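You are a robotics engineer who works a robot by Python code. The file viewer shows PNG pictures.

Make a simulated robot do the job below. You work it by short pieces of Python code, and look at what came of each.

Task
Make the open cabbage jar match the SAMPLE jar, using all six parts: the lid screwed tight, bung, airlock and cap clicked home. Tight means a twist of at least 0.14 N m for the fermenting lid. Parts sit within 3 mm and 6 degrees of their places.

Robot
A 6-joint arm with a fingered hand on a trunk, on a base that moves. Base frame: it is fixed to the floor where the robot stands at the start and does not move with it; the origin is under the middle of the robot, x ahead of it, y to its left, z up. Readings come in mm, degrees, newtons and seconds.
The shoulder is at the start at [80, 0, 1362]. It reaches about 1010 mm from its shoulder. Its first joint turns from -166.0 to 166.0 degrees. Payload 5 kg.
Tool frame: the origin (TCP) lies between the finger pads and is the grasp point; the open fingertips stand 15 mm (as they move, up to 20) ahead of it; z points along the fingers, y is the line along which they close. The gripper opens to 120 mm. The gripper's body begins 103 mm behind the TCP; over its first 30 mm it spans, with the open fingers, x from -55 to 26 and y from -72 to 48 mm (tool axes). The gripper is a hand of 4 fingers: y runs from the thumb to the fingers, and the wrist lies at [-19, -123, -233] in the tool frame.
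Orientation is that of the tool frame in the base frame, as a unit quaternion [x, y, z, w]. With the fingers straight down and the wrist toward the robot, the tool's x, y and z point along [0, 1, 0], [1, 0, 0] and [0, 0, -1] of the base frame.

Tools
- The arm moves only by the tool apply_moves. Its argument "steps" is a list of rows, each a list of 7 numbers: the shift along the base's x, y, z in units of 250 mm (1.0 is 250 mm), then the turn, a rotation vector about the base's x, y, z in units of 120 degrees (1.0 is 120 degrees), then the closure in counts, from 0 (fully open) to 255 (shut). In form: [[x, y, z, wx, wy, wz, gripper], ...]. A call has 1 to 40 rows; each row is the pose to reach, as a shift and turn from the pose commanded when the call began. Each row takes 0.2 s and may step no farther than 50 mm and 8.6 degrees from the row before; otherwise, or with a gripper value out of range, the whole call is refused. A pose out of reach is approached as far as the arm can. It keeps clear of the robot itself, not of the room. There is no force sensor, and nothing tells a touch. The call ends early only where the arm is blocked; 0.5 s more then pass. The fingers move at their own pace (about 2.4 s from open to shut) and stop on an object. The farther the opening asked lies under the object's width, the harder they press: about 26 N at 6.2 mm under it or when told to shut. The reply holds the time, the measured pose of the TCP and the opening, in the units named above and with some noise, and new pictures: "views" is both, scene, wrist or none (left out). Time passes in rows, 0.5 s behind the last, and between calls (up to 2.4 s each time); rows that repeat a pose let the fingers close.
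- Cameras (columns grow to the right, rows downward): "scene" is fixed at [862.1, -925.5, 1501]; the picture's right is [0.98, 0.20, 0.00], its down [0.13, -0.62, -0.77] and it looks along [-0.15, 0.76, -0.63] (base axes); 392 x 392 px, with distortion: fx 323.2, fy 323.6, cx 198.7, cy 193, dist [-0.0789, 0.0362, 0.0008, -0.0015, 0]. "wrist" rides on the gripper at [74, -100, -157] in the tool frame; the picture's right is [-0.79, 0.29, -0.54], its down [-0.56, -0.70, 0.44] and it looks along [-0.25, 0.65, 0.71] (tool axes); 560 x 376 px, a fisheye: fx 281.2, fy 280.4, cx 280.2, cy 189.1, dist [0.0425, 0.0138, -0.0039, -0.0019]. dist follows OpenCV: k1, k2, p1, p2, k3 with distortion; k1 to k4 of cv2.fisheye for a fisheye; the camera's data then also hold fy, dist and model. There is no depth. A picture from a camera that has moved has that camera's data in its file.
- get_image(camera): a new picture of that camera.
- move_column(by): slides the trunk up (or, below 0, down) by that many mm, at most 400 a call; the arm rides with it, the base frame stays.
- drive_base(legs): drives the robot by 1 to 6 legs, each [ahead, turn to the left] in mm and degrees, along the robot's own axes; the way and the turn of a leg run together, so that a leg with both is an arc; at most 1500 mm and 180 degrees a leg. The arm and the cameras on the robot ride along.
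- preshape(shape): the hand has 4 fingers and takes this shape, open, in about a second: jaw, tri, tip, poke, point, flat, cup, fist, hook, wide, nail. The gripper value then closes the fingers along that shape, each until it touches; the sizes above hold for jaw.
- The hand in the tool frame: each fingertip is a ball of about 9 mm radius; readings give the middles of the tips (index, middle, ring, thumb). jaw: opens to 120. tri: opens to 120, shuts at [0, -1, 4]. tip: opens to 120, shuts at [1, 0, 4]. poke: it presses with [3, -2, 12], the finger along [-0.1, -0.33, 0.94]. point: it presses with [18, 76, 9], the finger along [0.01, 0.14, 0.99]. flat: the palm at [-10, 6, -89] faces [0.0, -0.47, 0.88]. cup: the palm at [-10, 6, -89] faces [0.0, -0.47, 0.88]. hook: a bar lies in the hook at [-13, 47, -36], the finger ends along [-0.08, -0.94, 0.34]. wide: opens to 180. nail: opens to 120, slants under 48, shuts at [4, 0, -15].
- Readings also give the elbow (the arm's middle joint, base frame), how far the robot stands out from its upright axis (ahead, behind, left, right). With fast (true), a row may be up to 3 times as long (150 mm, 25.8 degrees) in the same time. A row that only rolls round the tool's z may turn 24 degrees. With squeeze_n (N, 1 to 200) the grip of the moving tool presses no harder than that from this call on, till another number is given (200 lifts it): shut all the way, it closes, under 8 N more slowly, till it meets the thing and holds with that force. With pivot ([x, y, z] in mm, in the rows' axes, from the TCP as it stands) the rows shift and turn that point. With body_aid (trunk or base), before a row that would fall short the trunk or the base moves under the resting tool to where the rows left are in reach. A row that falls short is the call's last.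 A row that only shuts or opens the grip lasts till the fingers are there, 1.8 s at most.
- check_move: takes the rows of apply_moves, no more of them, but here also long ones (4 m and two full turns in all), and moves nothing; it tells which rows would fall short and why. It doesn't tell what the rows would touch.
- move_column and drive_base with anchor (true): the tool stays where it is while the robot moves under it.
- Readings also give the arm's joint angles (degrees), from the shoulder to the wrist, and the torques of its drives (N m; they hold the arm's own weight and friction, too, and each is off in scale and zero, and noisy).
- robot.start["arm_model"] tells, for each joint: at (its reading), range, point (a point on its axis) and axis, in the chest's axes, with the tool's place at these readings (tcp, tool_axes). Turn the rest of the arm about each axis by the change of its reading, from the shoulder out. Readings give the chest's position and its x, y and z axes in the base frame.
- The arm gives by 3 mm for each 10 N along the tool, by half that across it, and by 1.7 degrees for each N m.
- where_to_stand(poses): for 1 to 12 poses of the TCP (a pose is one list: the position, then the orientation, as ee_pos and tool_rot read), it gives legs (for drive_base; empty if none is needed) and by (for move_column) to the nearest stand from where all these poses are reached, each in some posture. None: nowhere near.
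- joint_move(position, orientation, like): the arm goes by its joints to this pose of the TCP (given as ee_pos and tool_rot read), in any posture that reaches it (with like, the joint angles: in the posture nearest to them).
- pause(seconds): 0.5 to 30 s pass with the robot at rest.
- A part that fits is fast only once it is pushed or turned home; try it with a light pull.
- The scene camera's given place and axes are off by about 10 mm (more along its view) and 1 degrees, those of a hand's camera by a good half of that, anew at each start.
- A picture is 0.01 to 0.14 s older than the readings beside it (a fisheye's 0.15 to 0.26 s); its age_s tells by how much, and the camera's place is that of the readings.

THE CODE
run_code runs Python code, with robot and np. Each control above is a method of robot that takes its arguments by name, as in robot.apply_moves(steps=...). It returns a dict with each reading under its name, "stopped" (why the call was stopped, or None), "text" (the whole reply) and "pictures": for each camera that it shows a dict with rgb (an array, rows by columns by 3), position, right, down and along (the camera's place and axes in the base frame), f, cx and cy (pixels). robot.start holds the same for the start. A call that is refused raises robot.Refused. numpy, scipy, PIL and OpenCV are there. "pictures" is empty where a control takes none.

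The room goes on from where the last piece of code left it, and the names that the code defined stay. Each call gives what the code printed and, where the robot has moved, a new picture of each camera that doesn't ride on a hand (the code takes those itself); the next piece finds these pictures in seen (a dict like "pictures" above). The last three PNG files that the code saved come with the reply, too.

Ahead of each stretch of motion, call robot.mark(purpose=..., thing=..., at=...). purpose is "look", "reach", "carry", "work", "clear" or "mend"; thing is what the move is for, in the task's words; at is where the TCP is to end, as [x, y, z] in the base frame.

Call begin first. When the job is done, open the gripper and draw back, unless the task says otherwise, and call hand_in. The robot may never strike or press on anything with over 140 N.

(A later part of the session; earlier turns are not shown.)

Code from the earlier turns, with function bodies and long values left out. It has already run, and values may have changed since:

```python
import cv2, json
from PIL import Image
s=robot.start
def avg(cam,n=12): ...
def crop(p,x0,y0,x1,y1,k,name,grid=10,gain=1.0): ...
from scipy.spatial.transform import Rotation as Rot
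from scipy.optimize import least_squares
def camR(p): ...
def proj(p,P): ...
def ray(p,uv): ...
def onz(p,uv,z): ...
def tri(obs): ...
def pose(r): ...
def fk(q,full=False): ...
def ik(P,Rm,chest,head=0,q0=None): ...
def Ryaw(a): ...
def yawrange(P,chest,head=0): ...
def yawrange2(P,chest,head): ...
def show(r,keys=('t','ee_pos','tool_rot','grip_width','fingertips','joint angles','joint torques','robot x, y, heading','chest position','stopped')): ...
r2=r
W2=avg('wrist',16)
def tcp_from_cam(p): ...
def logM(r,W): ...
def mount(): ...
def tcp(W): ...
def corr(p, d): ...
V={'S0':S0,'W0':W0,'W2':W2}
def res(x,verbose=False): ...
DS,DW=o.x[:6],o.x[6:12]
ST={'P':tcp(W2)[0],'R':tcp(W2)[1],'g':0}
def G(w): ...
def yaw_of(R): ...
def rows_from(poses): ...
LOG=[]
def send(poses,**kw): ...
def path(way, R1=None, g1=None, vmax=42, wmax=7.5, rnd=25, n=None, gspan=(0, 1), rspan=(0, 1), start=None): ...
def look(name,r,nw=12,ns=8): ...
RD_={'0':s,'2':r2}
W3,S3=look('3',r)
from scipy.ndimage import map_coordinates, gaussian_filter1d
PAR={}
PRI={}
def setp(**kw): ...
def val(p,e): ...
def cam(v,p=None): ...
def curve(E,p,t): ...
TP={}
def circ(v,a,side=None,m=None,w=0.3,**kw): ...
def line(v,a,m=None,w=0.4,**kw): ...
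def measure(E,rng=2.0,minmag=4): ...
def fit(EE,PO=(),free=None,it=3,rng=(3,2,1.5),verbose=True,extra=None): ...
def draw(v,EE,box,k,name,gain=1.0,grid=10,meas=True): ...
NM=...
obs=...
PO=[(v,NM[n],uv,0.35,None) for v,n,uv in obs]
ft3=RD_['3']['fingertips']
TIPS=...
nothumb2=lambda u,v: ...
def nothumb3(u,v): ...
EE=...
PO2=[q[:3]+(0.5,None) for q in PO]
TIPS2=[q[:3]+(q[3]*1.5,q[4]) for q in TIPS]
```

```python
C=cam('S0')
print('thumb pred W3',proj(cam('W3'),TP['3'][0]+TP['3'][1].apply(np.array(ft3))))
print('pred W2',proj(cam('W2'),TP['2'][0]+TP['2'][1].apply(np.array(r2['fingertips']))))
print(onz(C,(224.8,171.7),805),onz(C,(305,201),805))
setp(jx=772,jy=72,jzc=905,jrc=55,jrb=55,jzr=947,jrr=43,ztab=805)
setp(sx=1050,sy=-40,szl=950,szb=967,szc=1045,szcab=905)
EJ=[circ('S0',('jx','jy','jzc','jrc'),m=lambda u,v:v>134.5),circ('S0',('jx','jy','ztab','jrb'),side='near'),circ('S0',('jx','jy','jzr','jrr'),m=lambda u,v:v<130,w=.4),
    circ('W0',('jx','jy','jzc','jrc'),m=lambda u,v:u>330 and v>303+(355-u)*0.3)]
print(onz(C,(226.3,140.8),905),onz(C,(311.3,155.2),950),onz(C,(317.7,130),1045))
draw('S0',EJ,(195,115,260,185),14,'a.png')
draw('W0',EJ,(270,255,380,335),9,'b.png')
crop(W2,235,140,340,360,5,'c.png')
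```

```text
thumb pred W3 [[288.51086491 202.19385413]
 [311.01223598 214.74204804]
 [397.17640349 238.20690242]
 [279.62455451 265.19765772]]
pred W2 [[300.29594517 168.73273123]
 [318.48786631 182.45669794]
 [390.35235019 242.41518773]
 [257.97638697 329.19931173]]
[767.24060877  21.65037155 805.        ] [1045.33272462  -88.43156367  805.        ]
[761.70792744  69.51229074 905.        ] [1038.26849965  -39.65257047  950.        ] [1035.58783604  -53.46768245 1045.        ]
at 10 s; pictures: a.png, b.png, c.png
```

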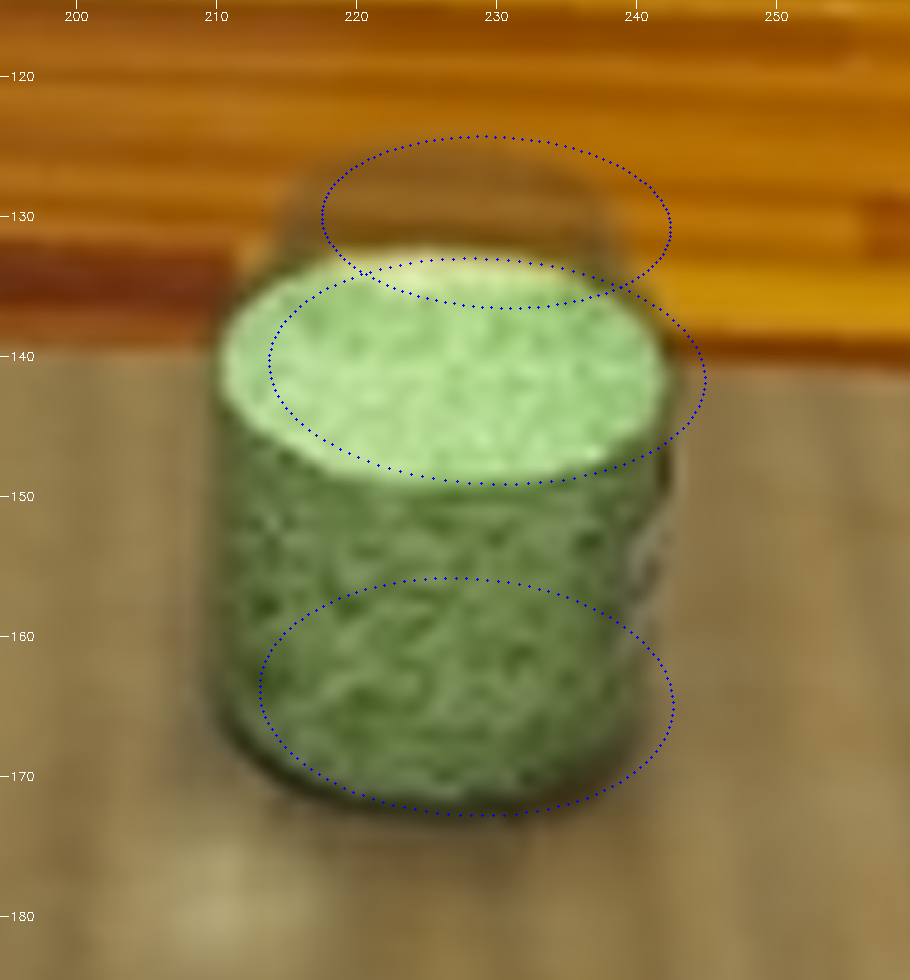

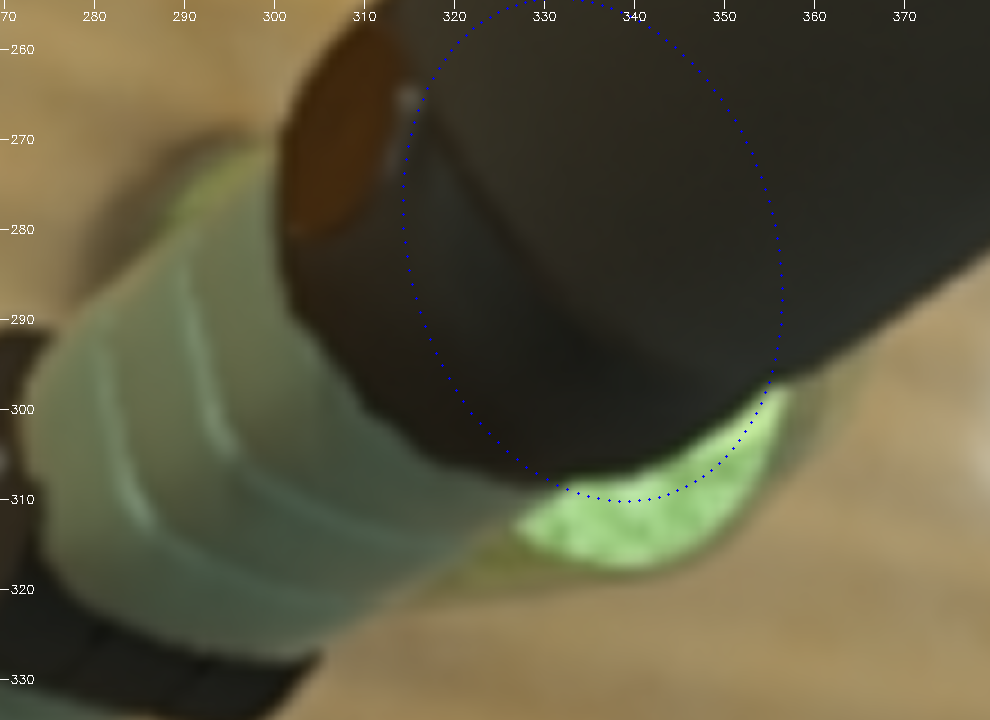

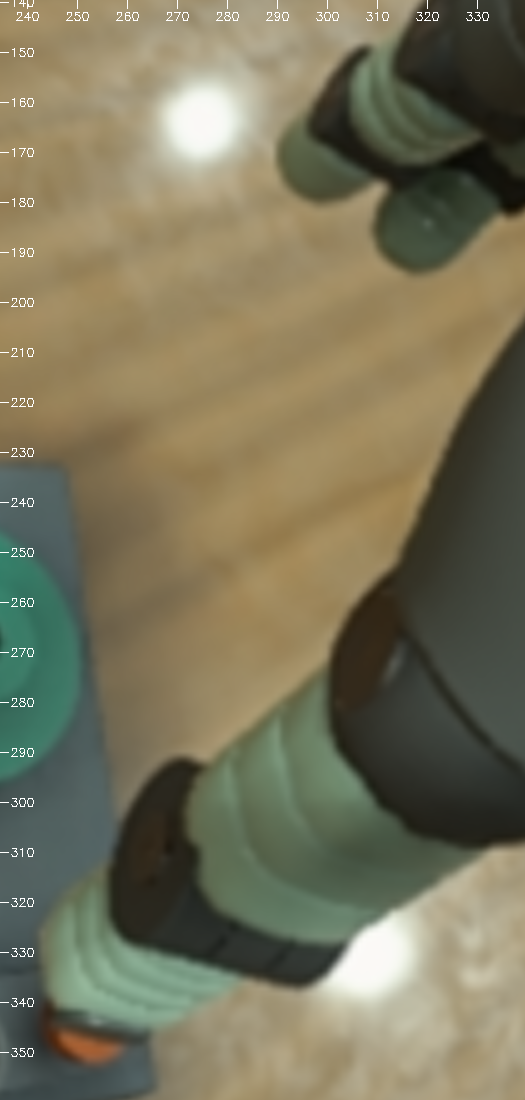

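```python
Wn=avg('wrist',16); print(Wn['position'],W3['position'],Wn['along'],W3['along'],Wn['age_s'])
print(robot.get_image(camera='wrist')['text'], robot.get_image(camera='wrist')['taken'])
a=crop(Wn,195,125,385,376,3,None); b=crop(W3,195,125,385,376,3,None)
Image.fromarray(np.hstack([a,b])).save('a.png')
print(cv2.phaseCorrelate(Wn['rgb'][150:370,20:260].mean(2),W3['rgb'][150:370,20:260].mean(2)))
print(LOG[-1]['text'])
```

```text
[ 863.5 -299.7 1053.1] [ 863.5 -299.7 1053.1] [ 0.5966 -0.3622 -0.7162] [ 0.5966 -0.3622 -0.7162] 0.221
taken 
((-0.01166151328878584, 0.4473042418811559), 0.9983766564263238)
t: 10.0
ee_pos: [948.2, -391.5, 895.1]
tool_rot: [0.767, 0.642, 0.0, -0.001]
grip_width: 43.2
shape: tri
fingertips: [[10.5, 29.3, 4.0], [-11.5, 30.8, 2.7], [-33.6, -7.5, -68.3], [1.5, -24.3, 1.4]]
joint angles: [-30.6, 25.8, 0.0, 69.6, 3.0, -58.8, -4.7]
joint torques: [0.5, 24.72, -0.98, 7.43, 0.1, 0.93, -0.19]
elbow: [495.5, -303.4, 1133.6]
joints allow a turn about the tool's z of: [80.0, -60.0]
trunk travel left (down, up): [-764.0, 76.0]
robot x, y, heading: [229.1, -195.0, -44.8]
stands out: [721.0, 296.0, 423.0, 338.0]
chest position: [230.7, -197.2, 1484.4]
chest axes: [[0.7096, -0.7046, 0.0001], [0.7046, 0.7096, -0.0001], [0.0, 0.0001, 1.0]]
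at 10 s; pictures: a.png
```

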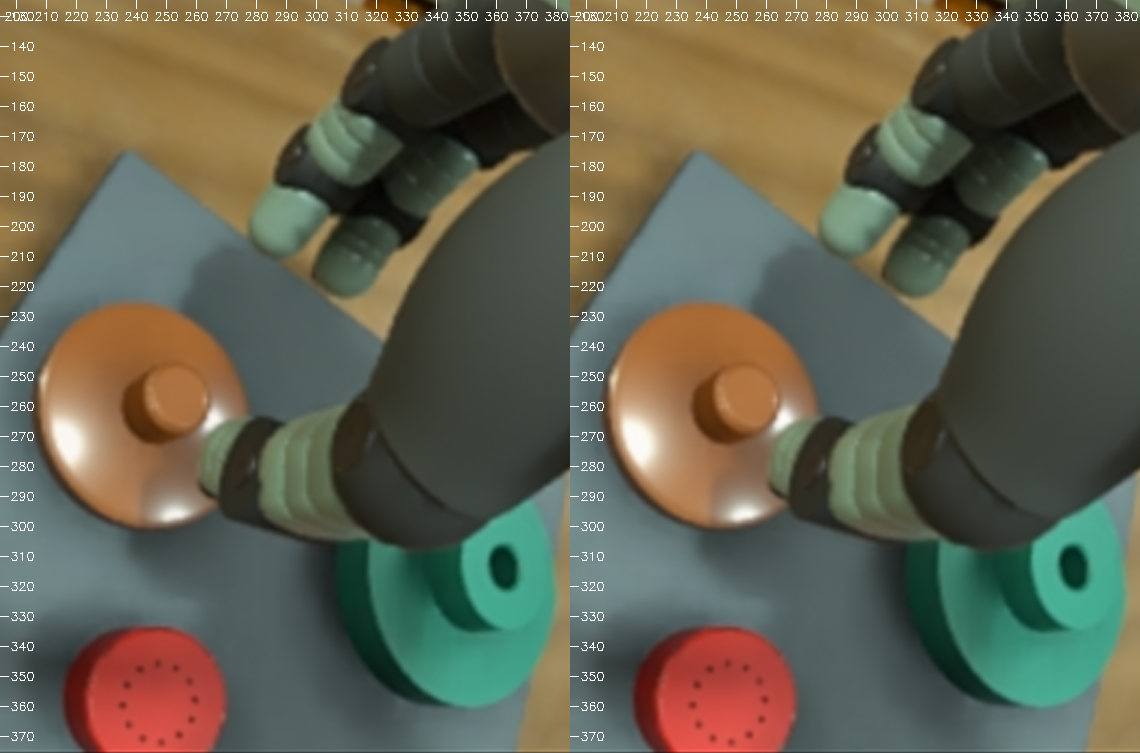

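```python
def toolray(v,uv,key):
    C=cam(v); P,R=TP[key]; return R.inv().apply(C['position']-P),R.inv().apply(ray(C,uv))
def onx(v,uv,key,x):
    o,d=toolray(v,uv,key); return (o+d*(x-o[0])/d[0]).round(1)
print('idx tip',onx('W3',(289.3,198.4),'3',10.5),'DIP',onx('W3',(291.5,177.5),'3',20),'PIP',onx('W3',(317,149),'3',21))
print('mid tip',onx('W3',(310.5,212.3),'3',-11.5))
print('thumb',onx('W3',(274,277.3),'3',1.5),onx('W3',(275.5,280),'3',12),onx('W3',(311,270),'3',13))
V['S3']=S3
for nm,uv,x in [('mid DIP',(297.8,257),-11),('mid PIP',(307.3,250),-11),('th tip',(267.3,247),1),('th IP',(263.8,241),1),('th MCP',(263,226),1),('ring PIP',(290,255),-35),('ring DIP',(276.5,247),-35),('ring tip',(276,238.5),-34)]:
    print(nm,onx('S3',uv,'3',x))
setp(jx=761.7,jy=70,sx=1039,sy=-35,szl=947,szb=963.5,szc=1034,ztab=(804.8,1.5))
EJ[3]['m']=lambda u,v:u>330 and v>302 and (u-330)*0.4+v>313.5
ES=[circ('S0',('sx','sy','szl','lr'),m=lambda u,v:not(305<u<322 and v<152)),circ('S0',('sx','sy','szl+16.5','lrb'),side='near',m=lambda u,v:u<308),circ('S0',('sx','sy','szl','lrb'),side='near'),circ('S0',('sx','sy','szc','cr')),
    circ('S0',('sx','sy','ztab','jrb'),side='near'),circ('S0',('sx','sy','szl-19.4','lr'),side='near')]
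fit(EJ+ES,free=['jx','jy','jzc','jrc','jrb','jzr','jrr','sx','sy','szl','szc','ztab'],verbose=2)
draw('S0',EJ,(195,115,260,185),14,'a.png');draw('S0',ES,(275,115,345,210),11,'b.png');draw('W0',EJ,(270,255,380,335),9,'c.png')
```

```text
idx tip [10.5 34.   5.1] DIP [20.  42.5 -7.2] PIP [ 21.   52.  -37.4]
mid tip [-11.5  34.4   4.7]
thumb [  1.5 -33.4   3.5] [ 12.  -46.2 -21.6] [ 13.  -48.8 -56.2]
mid DIP [-11.   46.7  -4.9]
mid PIP [-11.   61.9 -36.5]
th tip [  1.  -27.6   3.3]
th IP [  1.  -38.6 -14.2]
th MCP [  1.  -46.9 -62.9]
ring PIP [-35.   27.3 -31.6]
ring DIP [-35.   -5.6 -45.5]
ring tip [-34.  -10.9 -70.7]
S0 ('jx', 'jy', 'jzc', 'jrc') 30 mean -0.08 rms 0.20
S0 ('jx', 'jy', 'ztab', 'jrb') 15 mean 0.15 rms 0.64
S0 ('jx', 'jy', 'jzr', 'jrr') 14 mean 0.02 rms 0.32
W0 ('jx', 'jy', 'jzc', 'jrc') 12 mean 0.10 rms 0.15
S0 ('sx', 'sy', 'szl', 'lr') 32 mean 0.05 rms 0.12
S0 ('sx', 'sy', 'szl+16.5', 'lrb') 2 mean 0.74 rms 0.63
S0 ('sx', 'sy', 'szl', 'lrb') 8 mean 0.05 rms 0.05
S0 ('sx', 'sy', 'szc', 'cr') 17 mean -0.13 rms 0.19
S0 ('sx', 'sy', 'ztab', 'jrb') 20 mean -0.03 rms 0.55
S0 ('sx', 'sy', 'szl-19.4', 'lr') 17 mean -0.05 rms 0.45

jx=760.33±0.27, jy=69.95±0.40, jzc=905.48±0.28, jrc=56.57±0.27, jrb=60.76±0.85, jzr=945.95±1.25, jrr=42.83±1.58, sx=1039.21±0.32, sy=-34.40±1.18, szl=948.86±0.79, szc=1035.22±0.69, ztab=813.02±1.13
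at 10 s; pictures: a.png, b.png, c.png
```

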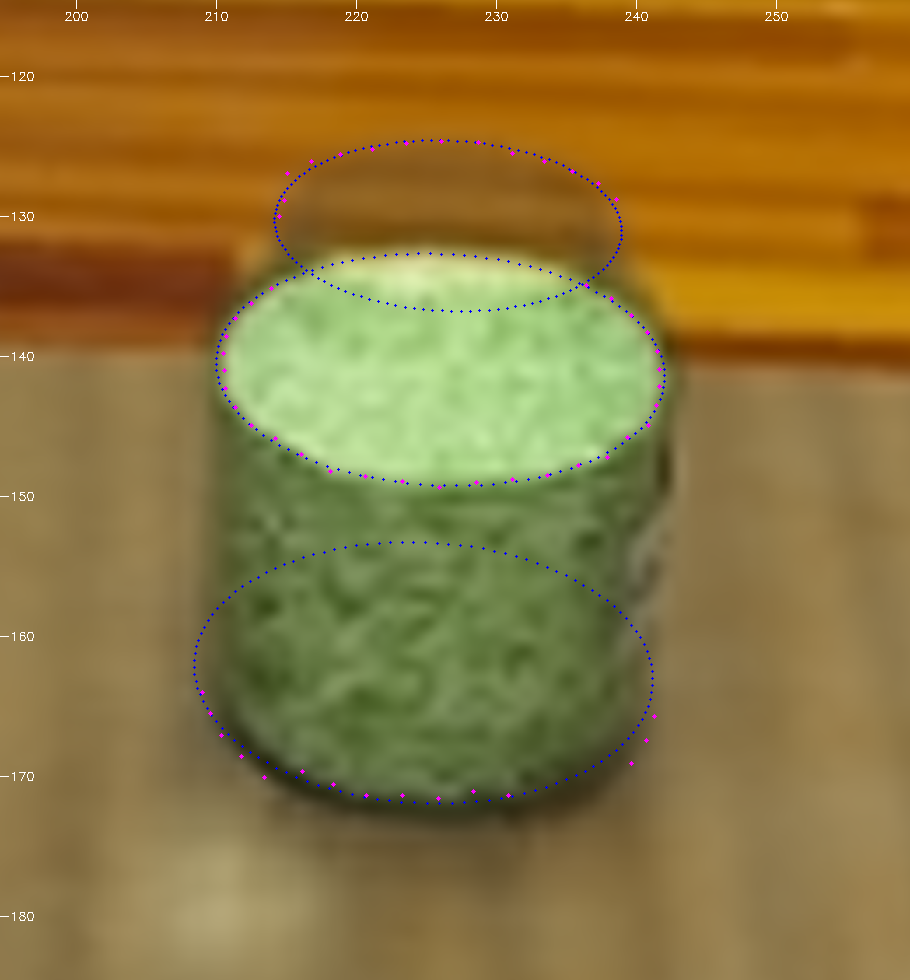

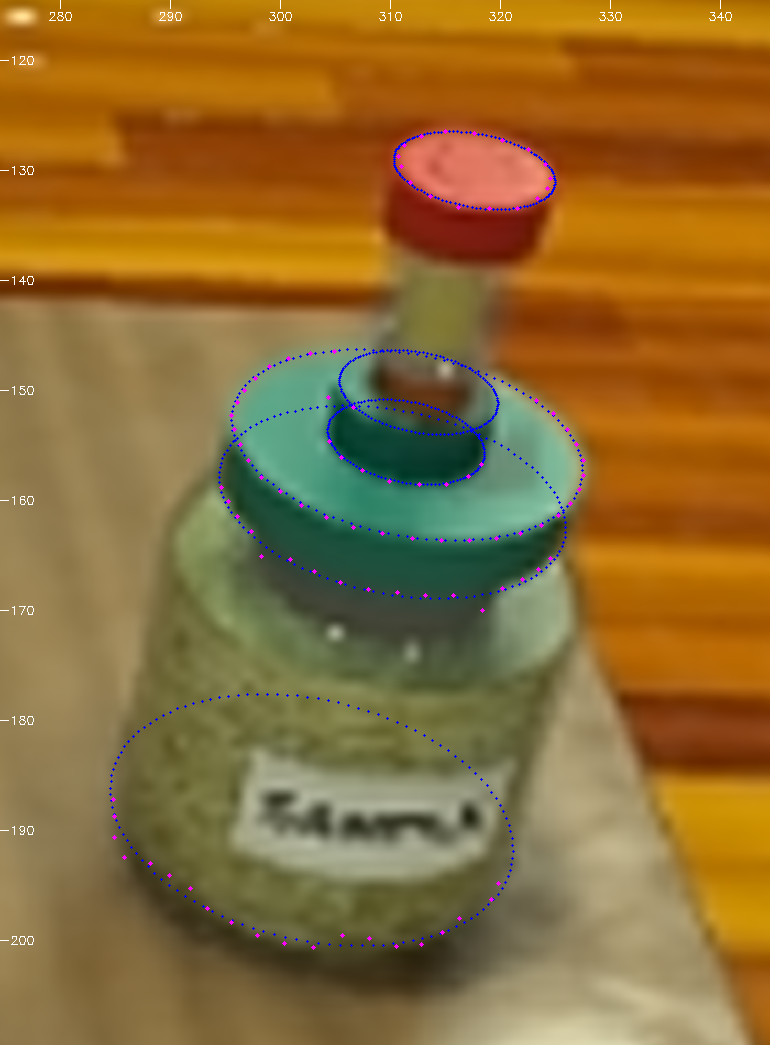

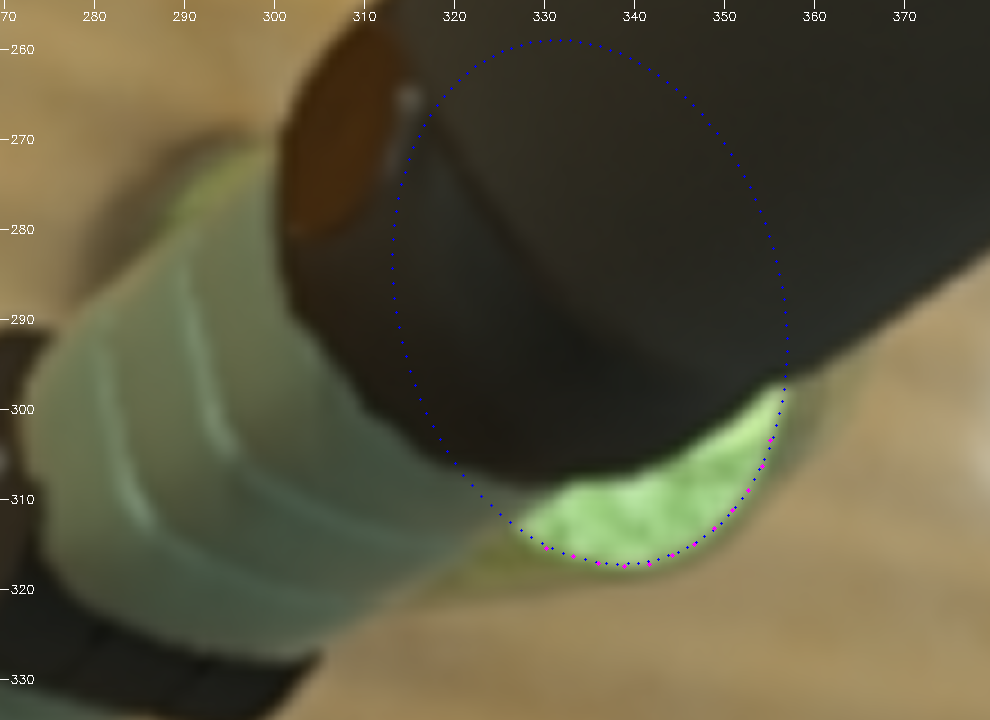

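```python
robot.mark(purpose='reach',thing='weight',at=[946,-388,843])
r=robot.preshape(shape='tip'); show(r); ST['g']=0
Rw=Ryaw(-10)
Pw=np.array([PAR['wx'],PAR['wy'],0])-Rw.apply([1,0,0])
pp=path([(Pw[0],Pw[1],858)],Rw,G(46),n=8,gspan=(0,0.4))
r=send(pp); show(r)
```

```text
t 11.0
ee_pos [948.3, -391.6, 894.7]
tool_rot [0.767, 0.641, 0.0, -0.001]
grip_width 108.2
fingertips [[0.9, 67.7, 3.6], [-10.9, -3.7, -51.7], [-32.7, -8.1, -65.9], [0.4, -69.4, 2.1]]
joint angles [-30.6, 25.8, 0.0, 69.6, 2.9, -58.7, -4.7]
joint torques [0.02, 24.29, -0.35, 7.18, -0.09, 0.67, -0.22]
robot x, y, heading [229.1, -195.0, -44.8]
chest position [230.9, -197.2, 1484.3]
stopped None
t 13.0
ee_pos [946.5, -388.0, 857.7]
tool_rot [0.767, 0.642, 0.0, -0.001]
grip_width 44.4
fingertips [[0.7, 31.1, 5.5], [-10.7, -3.9, -54.9], [-33.0, -9.0, -65.3], [-1.0, -34.2, 3.7]]
joint angles [-30.9, 25.7, 0.0, 63.5, 3.0, -52.5, -4.8]
joint torques [0.47, 23.09, -0.29, 8.32, 0.05, 0.65, -0.09]
robot x, y, heading [229.1, -195.0, -44.8]
chest position [231.0, -197.2, 1484.4]
stopped None
at 13 s; pictures: scene
```

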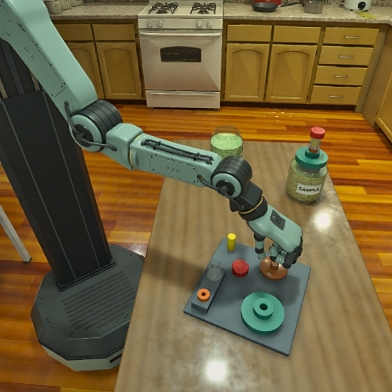

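```python
W4,S4=look('4',r); TP['4']=tcp(W4)
crop(W4,195,125,385,376,4.5,'a.png')
crop(S4,250,225,320,290,16,'b.png',grid=5)
ft=np.array(r['fingertips']); print(proj(cam('W4'),TP['4'][0]+TP['4'][1].apply(ft)),proj(cam('S4'),TP['4'][0]+TP['4'][1].apply(ft)))
print(proj(cam('W4'),[PAR['wx'],PAR['wy'],PAR['wzk']]))
```

```text
tcp(cam) [ 945.3 -387.9  857.1] cmd [ 945.5 -388.   858. ] rot err [ 0.13  0.17 -0.06] yaw -10.1
[[297.7546485  207.45355816]
 [356.40054032 221.89027432]
 [392.71344606 240.94723905]
 [276.67202797 279.56846723]] [[287.31022152 263.32252779]
 [276.35452577 246.90242445]
 [273.02776598 250.34771914]
 [261.5415941  256.09050608]]
[[279.58497898 242.25531332]]
at 13 s; pictures: a.png, b.png
```

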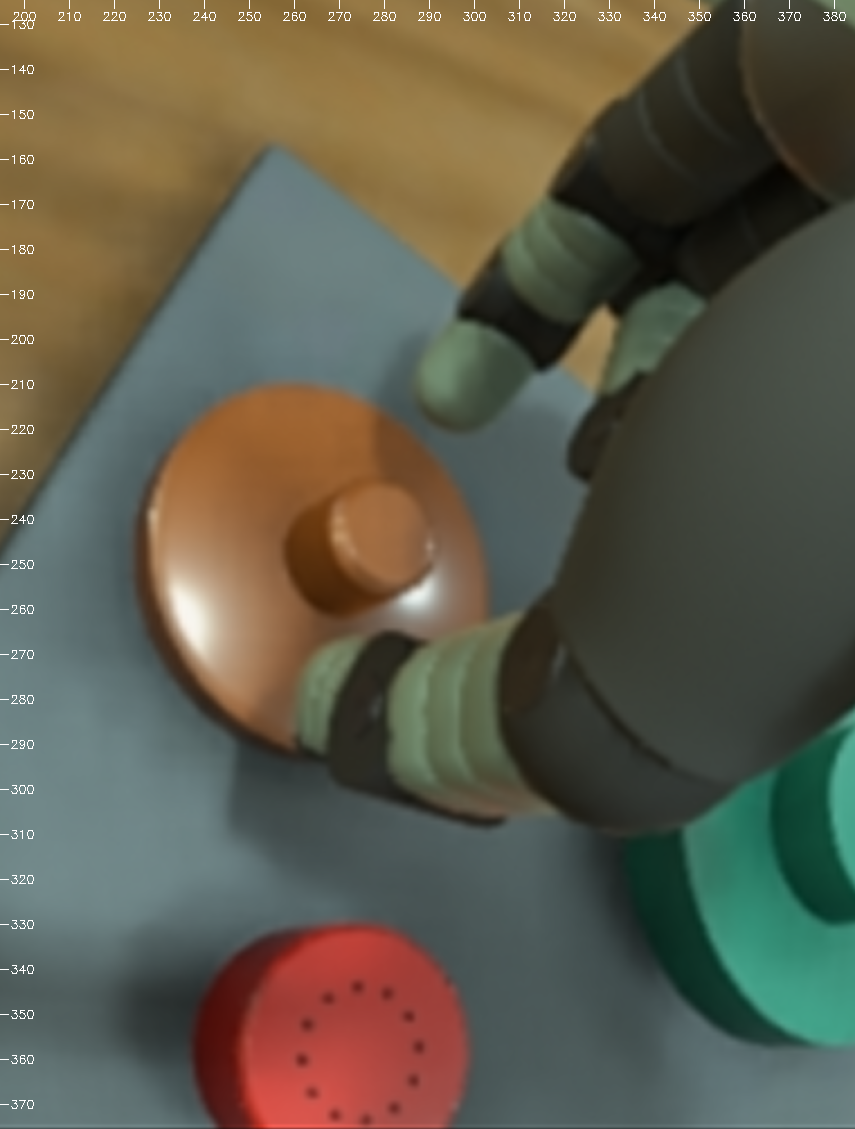

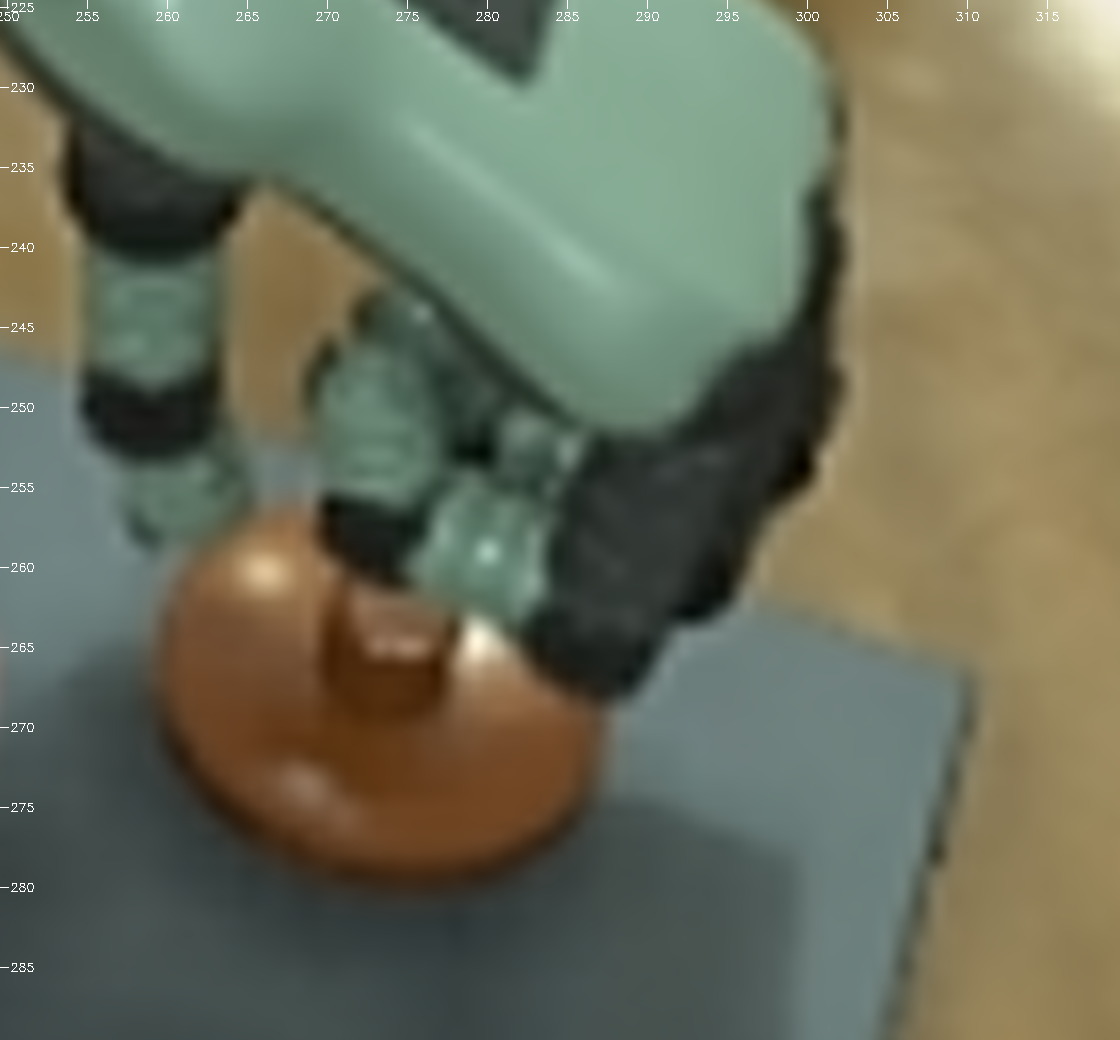

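```python
ft4=RD_['4']['fingertips']
TIPS=[('S0',s['fingertips'][3],(187.3,51.7),1.0,'0'),('S0',r2['fingertips'][3],(249.3,160.3),1.0,'2'),('S0',r2['fingertips'][1],(298.2,202.3),1.0,'2'),('S0',ft4[3],(261.2,255.3),1.0,'4'),
('W4',ft4[0],(298.2,209.0),1.0,'4'),('W4',ft4[3],(274.5,279),2.0,'4'),('W2',r2['fingertips'][0],(299.8,170),1.2,'2'),('W2',r2['fingertips'][1],(319,183.8),1.2,'2'),('W2',r2['fingertips'][3],(257.5,330),2.0,'2')]
nothumb4=lambda u,v: not(u>256 and 261<v<313) 
EE4=[circ('W4',('wx','wy','wz','wr'),side='far',m=lambda u,v:nothumb4(u,v) and not(283<u<295 and v<225)),circ('W4',('wx','wy','wzb','wrk'),side='near',w=.5),circ('W4',('cx','cy','cz','cr')),circ('W4',('lx','ly','lz','lr'),side='near',m=lambda u,v:v>308),circ('W4',('lx','ly','lzb','lrh'))]
PO2+=[('W4',NM['knob_top'],(279.5,243.4),.5,None),('W4',NM['cap_top'],(274.8,358.7),.4,None),('W4',NM['tray_FR'],(255,156),.5,None)]
TRAY=[k for k in PAR if k[0] not in 'js' and k!='ztab']
fit(EE+EE4,PO2+TIPS,free=TRAY,rng=(2,1.5),it=2)
```

```text
S0 (231.5, 235.8) [-0.2  0.1]; W0 (426.7, 322.8) [0.29 0.05]; S0 (240.0, 265.8) [-0.04 -0.04]; W0 (431.3, 321.7) [ 0.05 -0.56]; S0 (274.5, 262.3) [-0.05  0.17]; W0 (432.3, 294.3) [-0.14 -0.16]; S0 (263.3, 306.3) [-0.16  0.08]; W0 (452.0, 313.2) [ 0.14 -0.16]; S0 (203.1, 293.8) [ 0.03 -0.25]; W0 (450.4, 351.3) [0.1  0.05]; S0 (223.2, 237.3) [-0.31  0.23]; W0 (406.7, 330.3) [-0.23 -0.32]; S0 (310.5, 266.5) [-0.23  0.13]; W0 (420.5, 267.0) [0.01 0.18]; S0 (182.8, 310.5) [ 0.43 -0.18]; W0 (444.5, 365.8) [-0.5   0.55]; S0 (226.3, 269.5) [-0.4  -0.31]; W0 (435, 333.2) [-0.02 -0.4 ]; S0 (190.8, 302.2) [0.17 0.08]; W0 (449.5, 360) [-0.24  0.27]; W2 (142.2, 358.7) [0.09 0.22]; W2 (177.3, 323.5) [-0.29 -0.12]; W2 (152.0, 274.2) [-0.09 -0.05]; W2 (230.2, 267.7) [-0.1   0.12]; W2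 (120.6, 225.4) [-0.01 -0.11]; W2 (265.3, 357.2) [ 0.28 -0.08]; W2 (195.8, 339.4) [ 0.13 -0.13]; W2 (247.8, 233.0) [ 0.1  -0.26]; S0 (288.6, 354.4) [-0.17 -0.13]; W3 (253.5, 257.2) [-0.03  0.08]; W3 (362.7, 313.7) [-0.23 -0.14]; W3 (247.7, 358.8) [-0.02 -0.17]; W3 (237.3, 174.3) [-0.63  0.19]; W4 (279.5, 243.4) [-0.   -0.37]; W4 (274.8, 358.7) [-0.43 -0.29]; W4 (255, 156) [ 0.51 -0.32]; S0 (187.3, 51.7) [ 0.11 -0.45]; S0 (249.3, 160.3) [0.27 0.53]; S0 (298.2, 202.3) [0.41 0.28]; S0 (261.2, 255.3) [-0.17  0.64]; W4 (298.2, 209.0) [0.05 0.62]; W4 (274.5, 279) [2.66 3.07]; W2 (299.8, 170) [1.02 0.68]; W2 (319, 183.8) [0.   0.56]; W2 (257.5, 330) [1.   1.75]; 
ds0=-2.47±2.19, dw0=-5.74±0.45, ds1=-0.31±2.39, dw1=2.46±0.59, ds2=5.58±1.39, dw2=-6.74±0.63, ds3=-0.73±0.16, dw3=-0.68±0.04, ds4=0.24±0.14, dw4=-0.30±0.03, ds5=0.53±0.13, dw5=0.10±0.05, zt=809.92±1.13, wx=947.16±0.44, wy=-386.77±0.53, wzk=840.33±1.03, lx=924.06±0.36, ly=-519.44±0.60, lzb=846.04±0.89, cx=862.09±0.31, cy=-404.55±0.48, cz=829.69±0.93, fx=829.72±0.33, fy=-332.57±0.45, fz=857.52±0.93, bx=786.55±0.36, by=-511.70±0.57, bz=846.28±1.01, t1x=804.73±1.40, t1y=-299.40±1.81, t2x=1044.84±0.84, t2y=-359.06±0.75, t3x=985.91±0.93, t3y=-600.69±1.10, t4x=745.20±0.91, t4y=-541.54±1.05, r1x=828.46±0.79, r1y=-424.43±0.93, r2x=761.92±1.14, r2y=-531.38±1.43, rz=833.39±1.44, wr=35.61±0.18, wz=822.55±0.91, wrk=10.78±0.22, wzb=824.45±1.04, lr=48.71±0.08, lz=829.74±0.92, lrb=21.58±0.12, lrh=7.95±0.08, cr=21.15±0.06, fr=10.89±0.09, br=13.96±0.17, brh=4.81±0.24
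at 13 s; pictures: none, as the robot has not moved
```

```python
Pw=np.array([PAR['wx']-0.3,PAR['wy'],840.5])-Rw.apply([0.4,-0.7,0])
pp=path([Pw],Rw,G(34),n=4)
pp+=[(Pw,Rw,255)]
r=send(pp,squeeze_n=15); show(r)
```

```text
t 15.2
ee_pos [949.1, -386.7, 841.1]
tool_rot [0.767, 0.642, 0.003, 0.0]
grip_width 17.5
fingertips [[2.2, 16.1, 4.9], [-11.7, -4.6, -56.3], [-33.2, -7.7, -65.4], [0.2, -22.4, 3.2]]
joint angles [-31.0, 26.5, 0.0, 59.2, 3.1, -48.7, -4.8]
joint torques [0.25, 21.25, -0.5, 4.99, -0.09, 0.04, -0.26]
robot x, y, heading [229.1, -195.0, -44.8]
chest position [230.9, -197.1, 1484.4]
stopped None
at 15 s; pictures: scene
```

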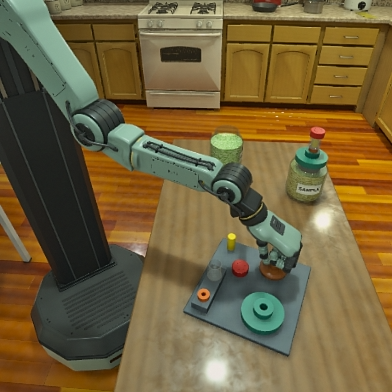

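```python
W5,S5=look('5',r); TP['5']=tcp(W5)
crop(W5,215,135,365,325,6,'a.png')
crop(S5,250,225,320,290,16,'b.png',grid=5)
ft=np.array(r['fingertips']); print(proj(cam('W5'),TP['5'][0]+TP['5'][1].apply(ft)))
print(proj(cam('W5'),[PAR['wx'],PAR['wy'],PAR['wzk']]))
```

```text
tcp(cam) [ 948.7 -387.   840.7] cmd [ 947.5 -387.3  840.5] rot err [ 0.13 -0.12 -0.17] yaw -10.2
[[292.34742614 222.70940182]
 [359.63794997 225.80320688]
 [393.61535113 242.25658046]
 [281.19947859 266.21927391]]
[[291.85614381 241.049552  ]]
at 15 s; pictures: a.png, b.png
```

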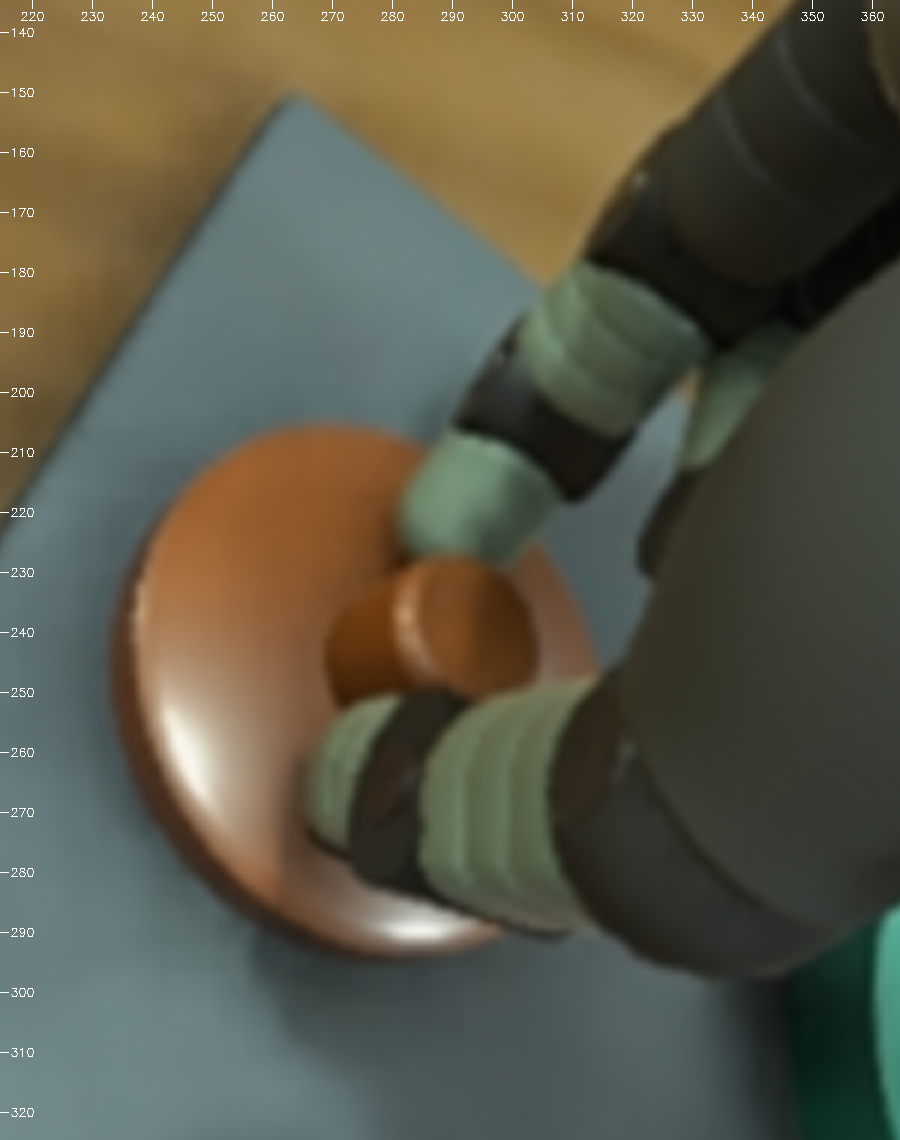

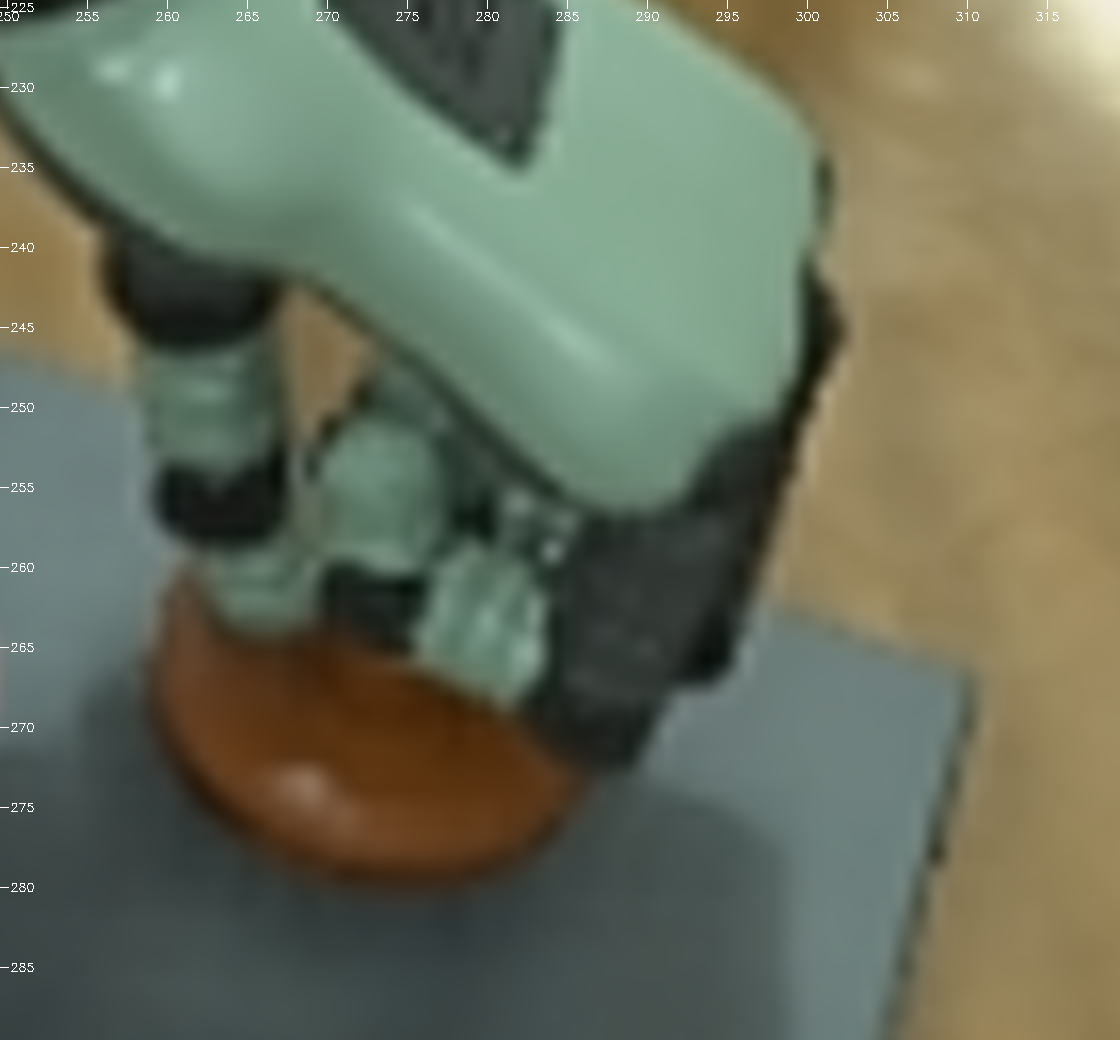

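```python
robot.mark(purpose='carry',thing='weight',at=[762,71,940])
Rj=Ryaw(15)
Pj=np.array([760.5,70,995])-Rj.apply([1.2,-3.1,0])
P0=ST['P']
pp=path([(P0[0],P0[1],930),(Pj[0]+10,Pj[1]-30,1030),Pj],Rj,255,vmax=40,rnd=[60,60],rspan=(0.1,0.9))
print(len(pp))
r=send(pp); show(r)
```

```text
20
t 19.7
ee_pos [765.4, 71.5, 994.8]
tool_rot [0.608, 0.794, 0.0, 0.001]
grip_width 15.7
fingertips [[2.1, 13.7, 4.8], [-11.3, -3.2, -70.6], [-33.0, -5.3, -76.8], [1.1, -17.7, 3.5]]
joint angles [-81.6, 14.2, 0.0, 104.3, -12.9, -83.6, 19.1]
joint torques [-0.72, 18.94, -0.67, 6.93, -0.55, 1.08, -0.02]
robot x, y, heading [229.1, -195.0, -44.8]
chest position [231.1, -197.0, 1484.3]
stopped None
at 20 s; pictures: scene
```

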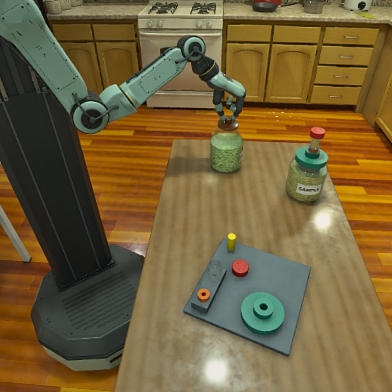

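```python
W6,S6=look('6',r,nw=24,ns=16); TP['6']=tcp(W6)
crop(W6,0,0,560,376,2,'c.png',grid=40)
crop(W6,130,170,340,376,5.5,'a.png')
crop(S6,195,90,260,180,13,'b.png',grid=5)
```

```text
tcp(cam) [764.2  71.  995.1] cmd [763.8  69.6 995. ] rot err [ 0.1  -0.1   0.13] yaw 15.1
at 20 s; pictures: c.png, a.png, b.png
```

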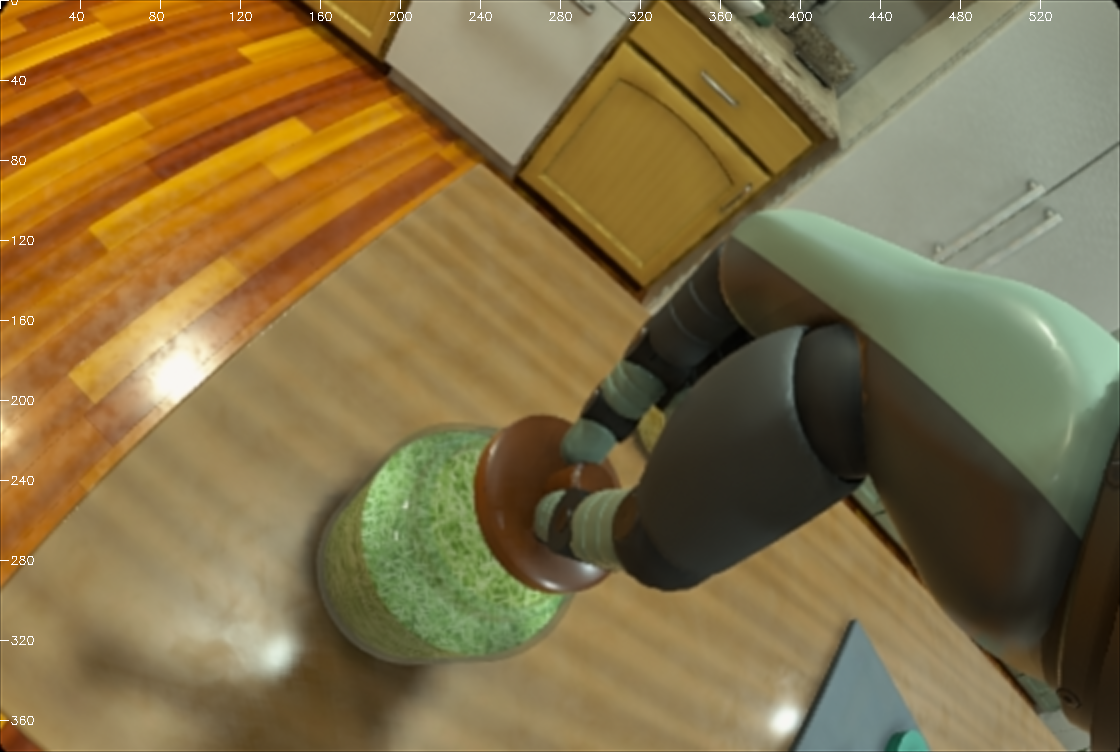

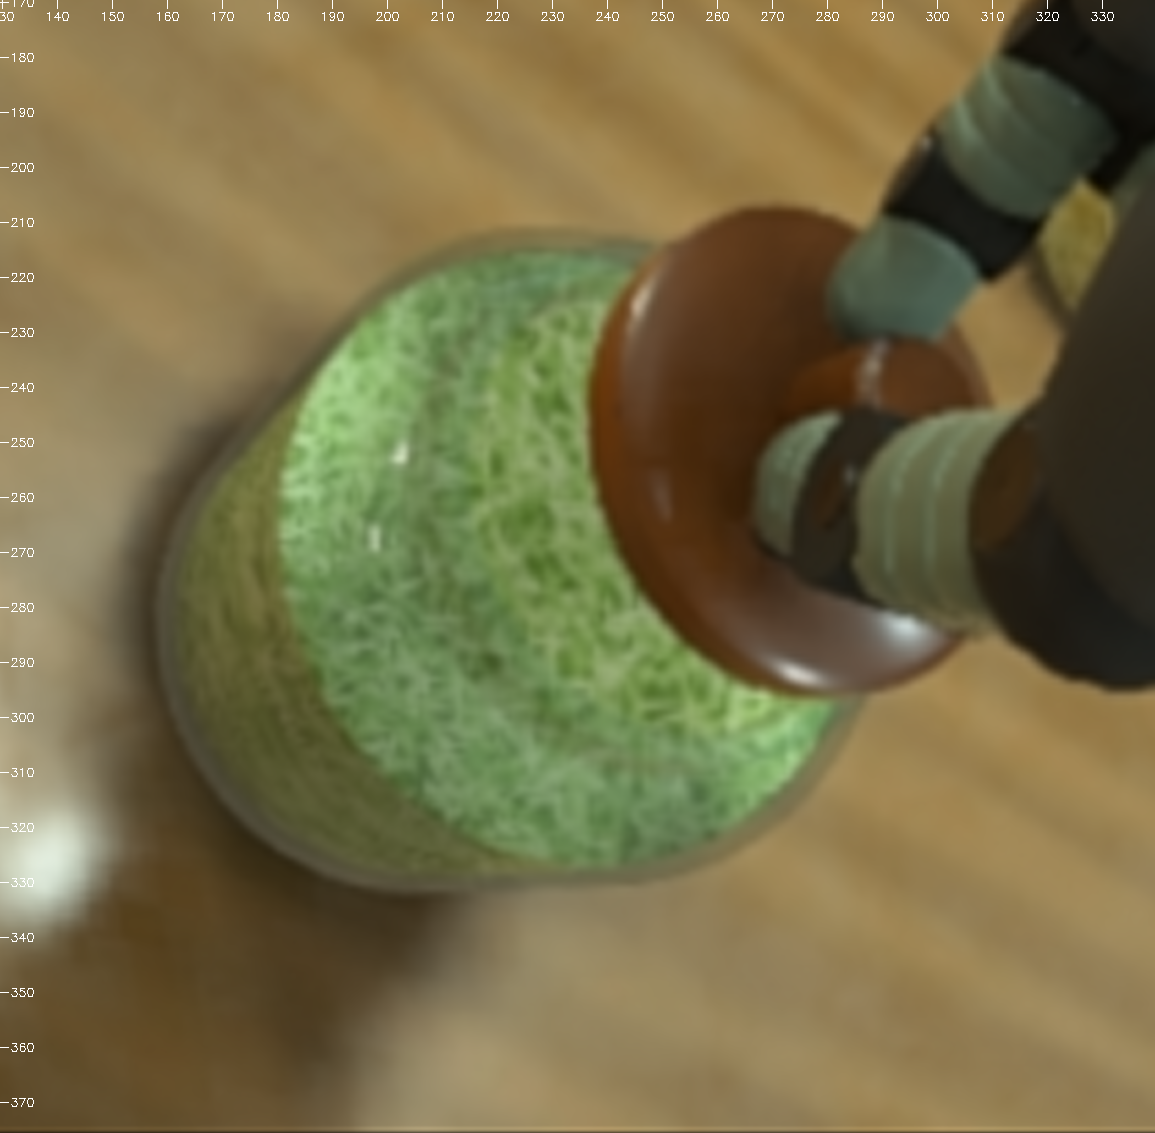

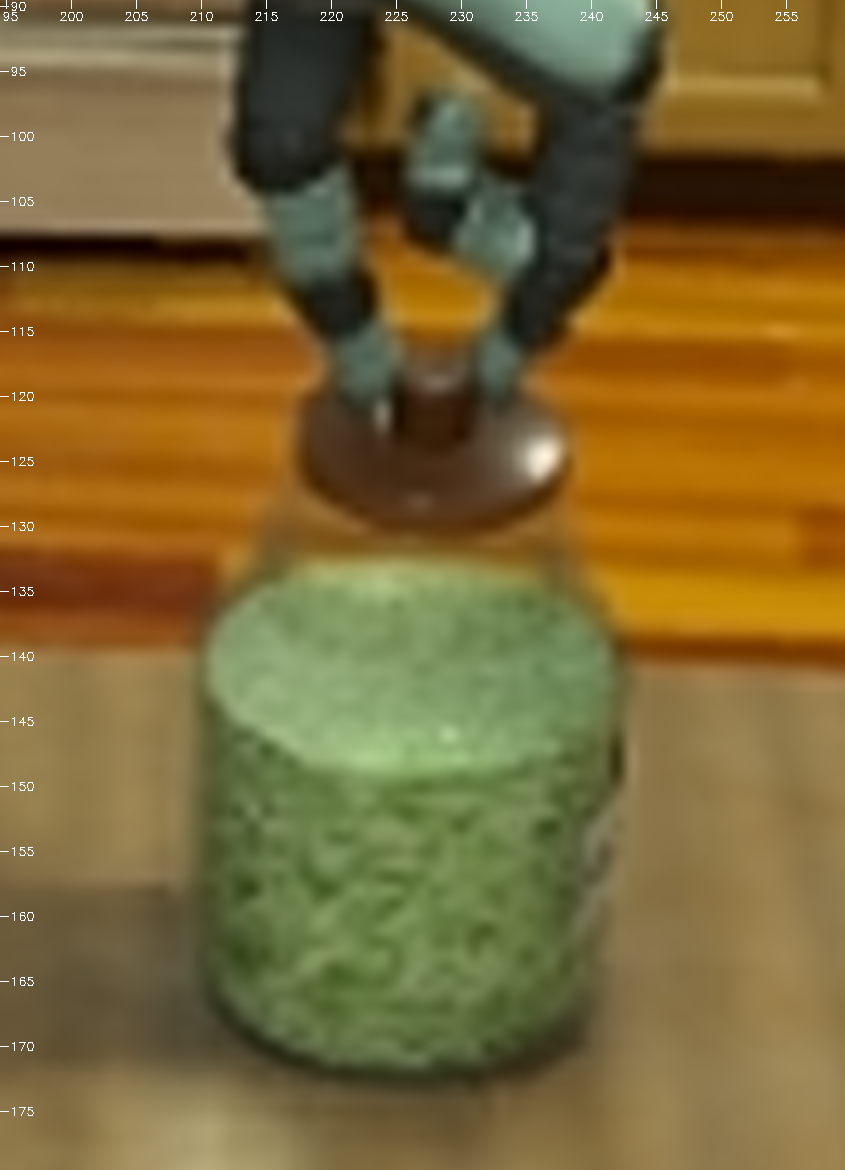

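```python
setp(hx=1.5,hy=-2,hz=18,htx=(0,5),hty=(0,5),jri=40,jzr=946,jzb=806,jrb=59,jry=60)
notw=lambda u,v: ((u-275)/42)**2+((v-251)/48)**2>1.05 and not (u>262 and v<300)
EJ=[circ('S0',('jx','jy','jzc','jrc'),m=lambda u,v:v>134.5),circ('S0',('jx','jy','jzr','jrr'),m=lambda u,v:v<130,w=.4),
    circ('W0',('jx','jy','jzc','jrc'),m=lambda u,v:u>330 and v>302 and (u-330)*0.4+v>313.5),
    circ('W6',('jx','jy','jzc','jrc'),m=lambda u,v:notw(u,v) and u<278 and not(u>243 and v<230)),
    circ('W6',('jx','jy','jzb','jrb'),side='near',m=lambda u,v:v>262 and u<205,w=.5)]
EW=[circ('W6',('hx','hy','hz','wr'),tool='6',tilt=('htx','hty','4'),m=lambda u,v:(v<216 and 255<u<286) or (v>284 and 275<u<302) or (u>303 and 227<v<242)),
    circ('W6',('hx','hy','hz+9','wr'),tool='6',tilt=('htx','hty','4'),m=lambda u,v:u<262 and v>222 and v<292),
    circ('S6',('hx','hy','hz+9','wr'),tool='6',tilt=('htx','hty','4'),m=lambda u,v:v>126),
    circ('S6',('hx','hy','hz','wr'),tool='6',tilt=('htx','hty','4'),m=lambda u,v:v<124.5 and (u<220 or u>235.5))]
fit(EJ,free=['jx','jy','jzc','jrc','jrb','jzb','jzr','jrr'],verbose=2,rng=(4,2,1.5))
draw('W6',EJ+EW+[circ('W6',('jx','jy','jzr','jri'))],(130,170,340,376),5.5,'a.png',gain=1.2)
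draw('S6',EJ+EW,(195,90,260,180),13,'b.png',gain=1.2)
```

```text
S0 ('jx', 'jy', 'jzc', 'jrc') 30 mean -0.03 rms 0.26
S0 ('jx', 'jy', 'jzr', 'jrr') 14 mean 0.02 rms 0.33
W0 ('jx', 'jy', 'jzc', 'jrc') 11 mean 0.16 rms 0.37
W6 ('jx', 'jy', 'jzc', 'jrc') 31 mean -0.12 rms 0.58
W6 ('jx', 'jy', 'jzb', 'jrb') 16 mean 0.00 rms 0.13

jx=760.55±0.18, jy=71.57±0.12, jzc=904.30±0.29, jrc=56.43±0.11, jrb=60.53±0.45, jzb=804.21±3.02, jzr=945.26±1.30, jrr=42.29±1.71
at 20 s; pictures: a.png, b.png
```

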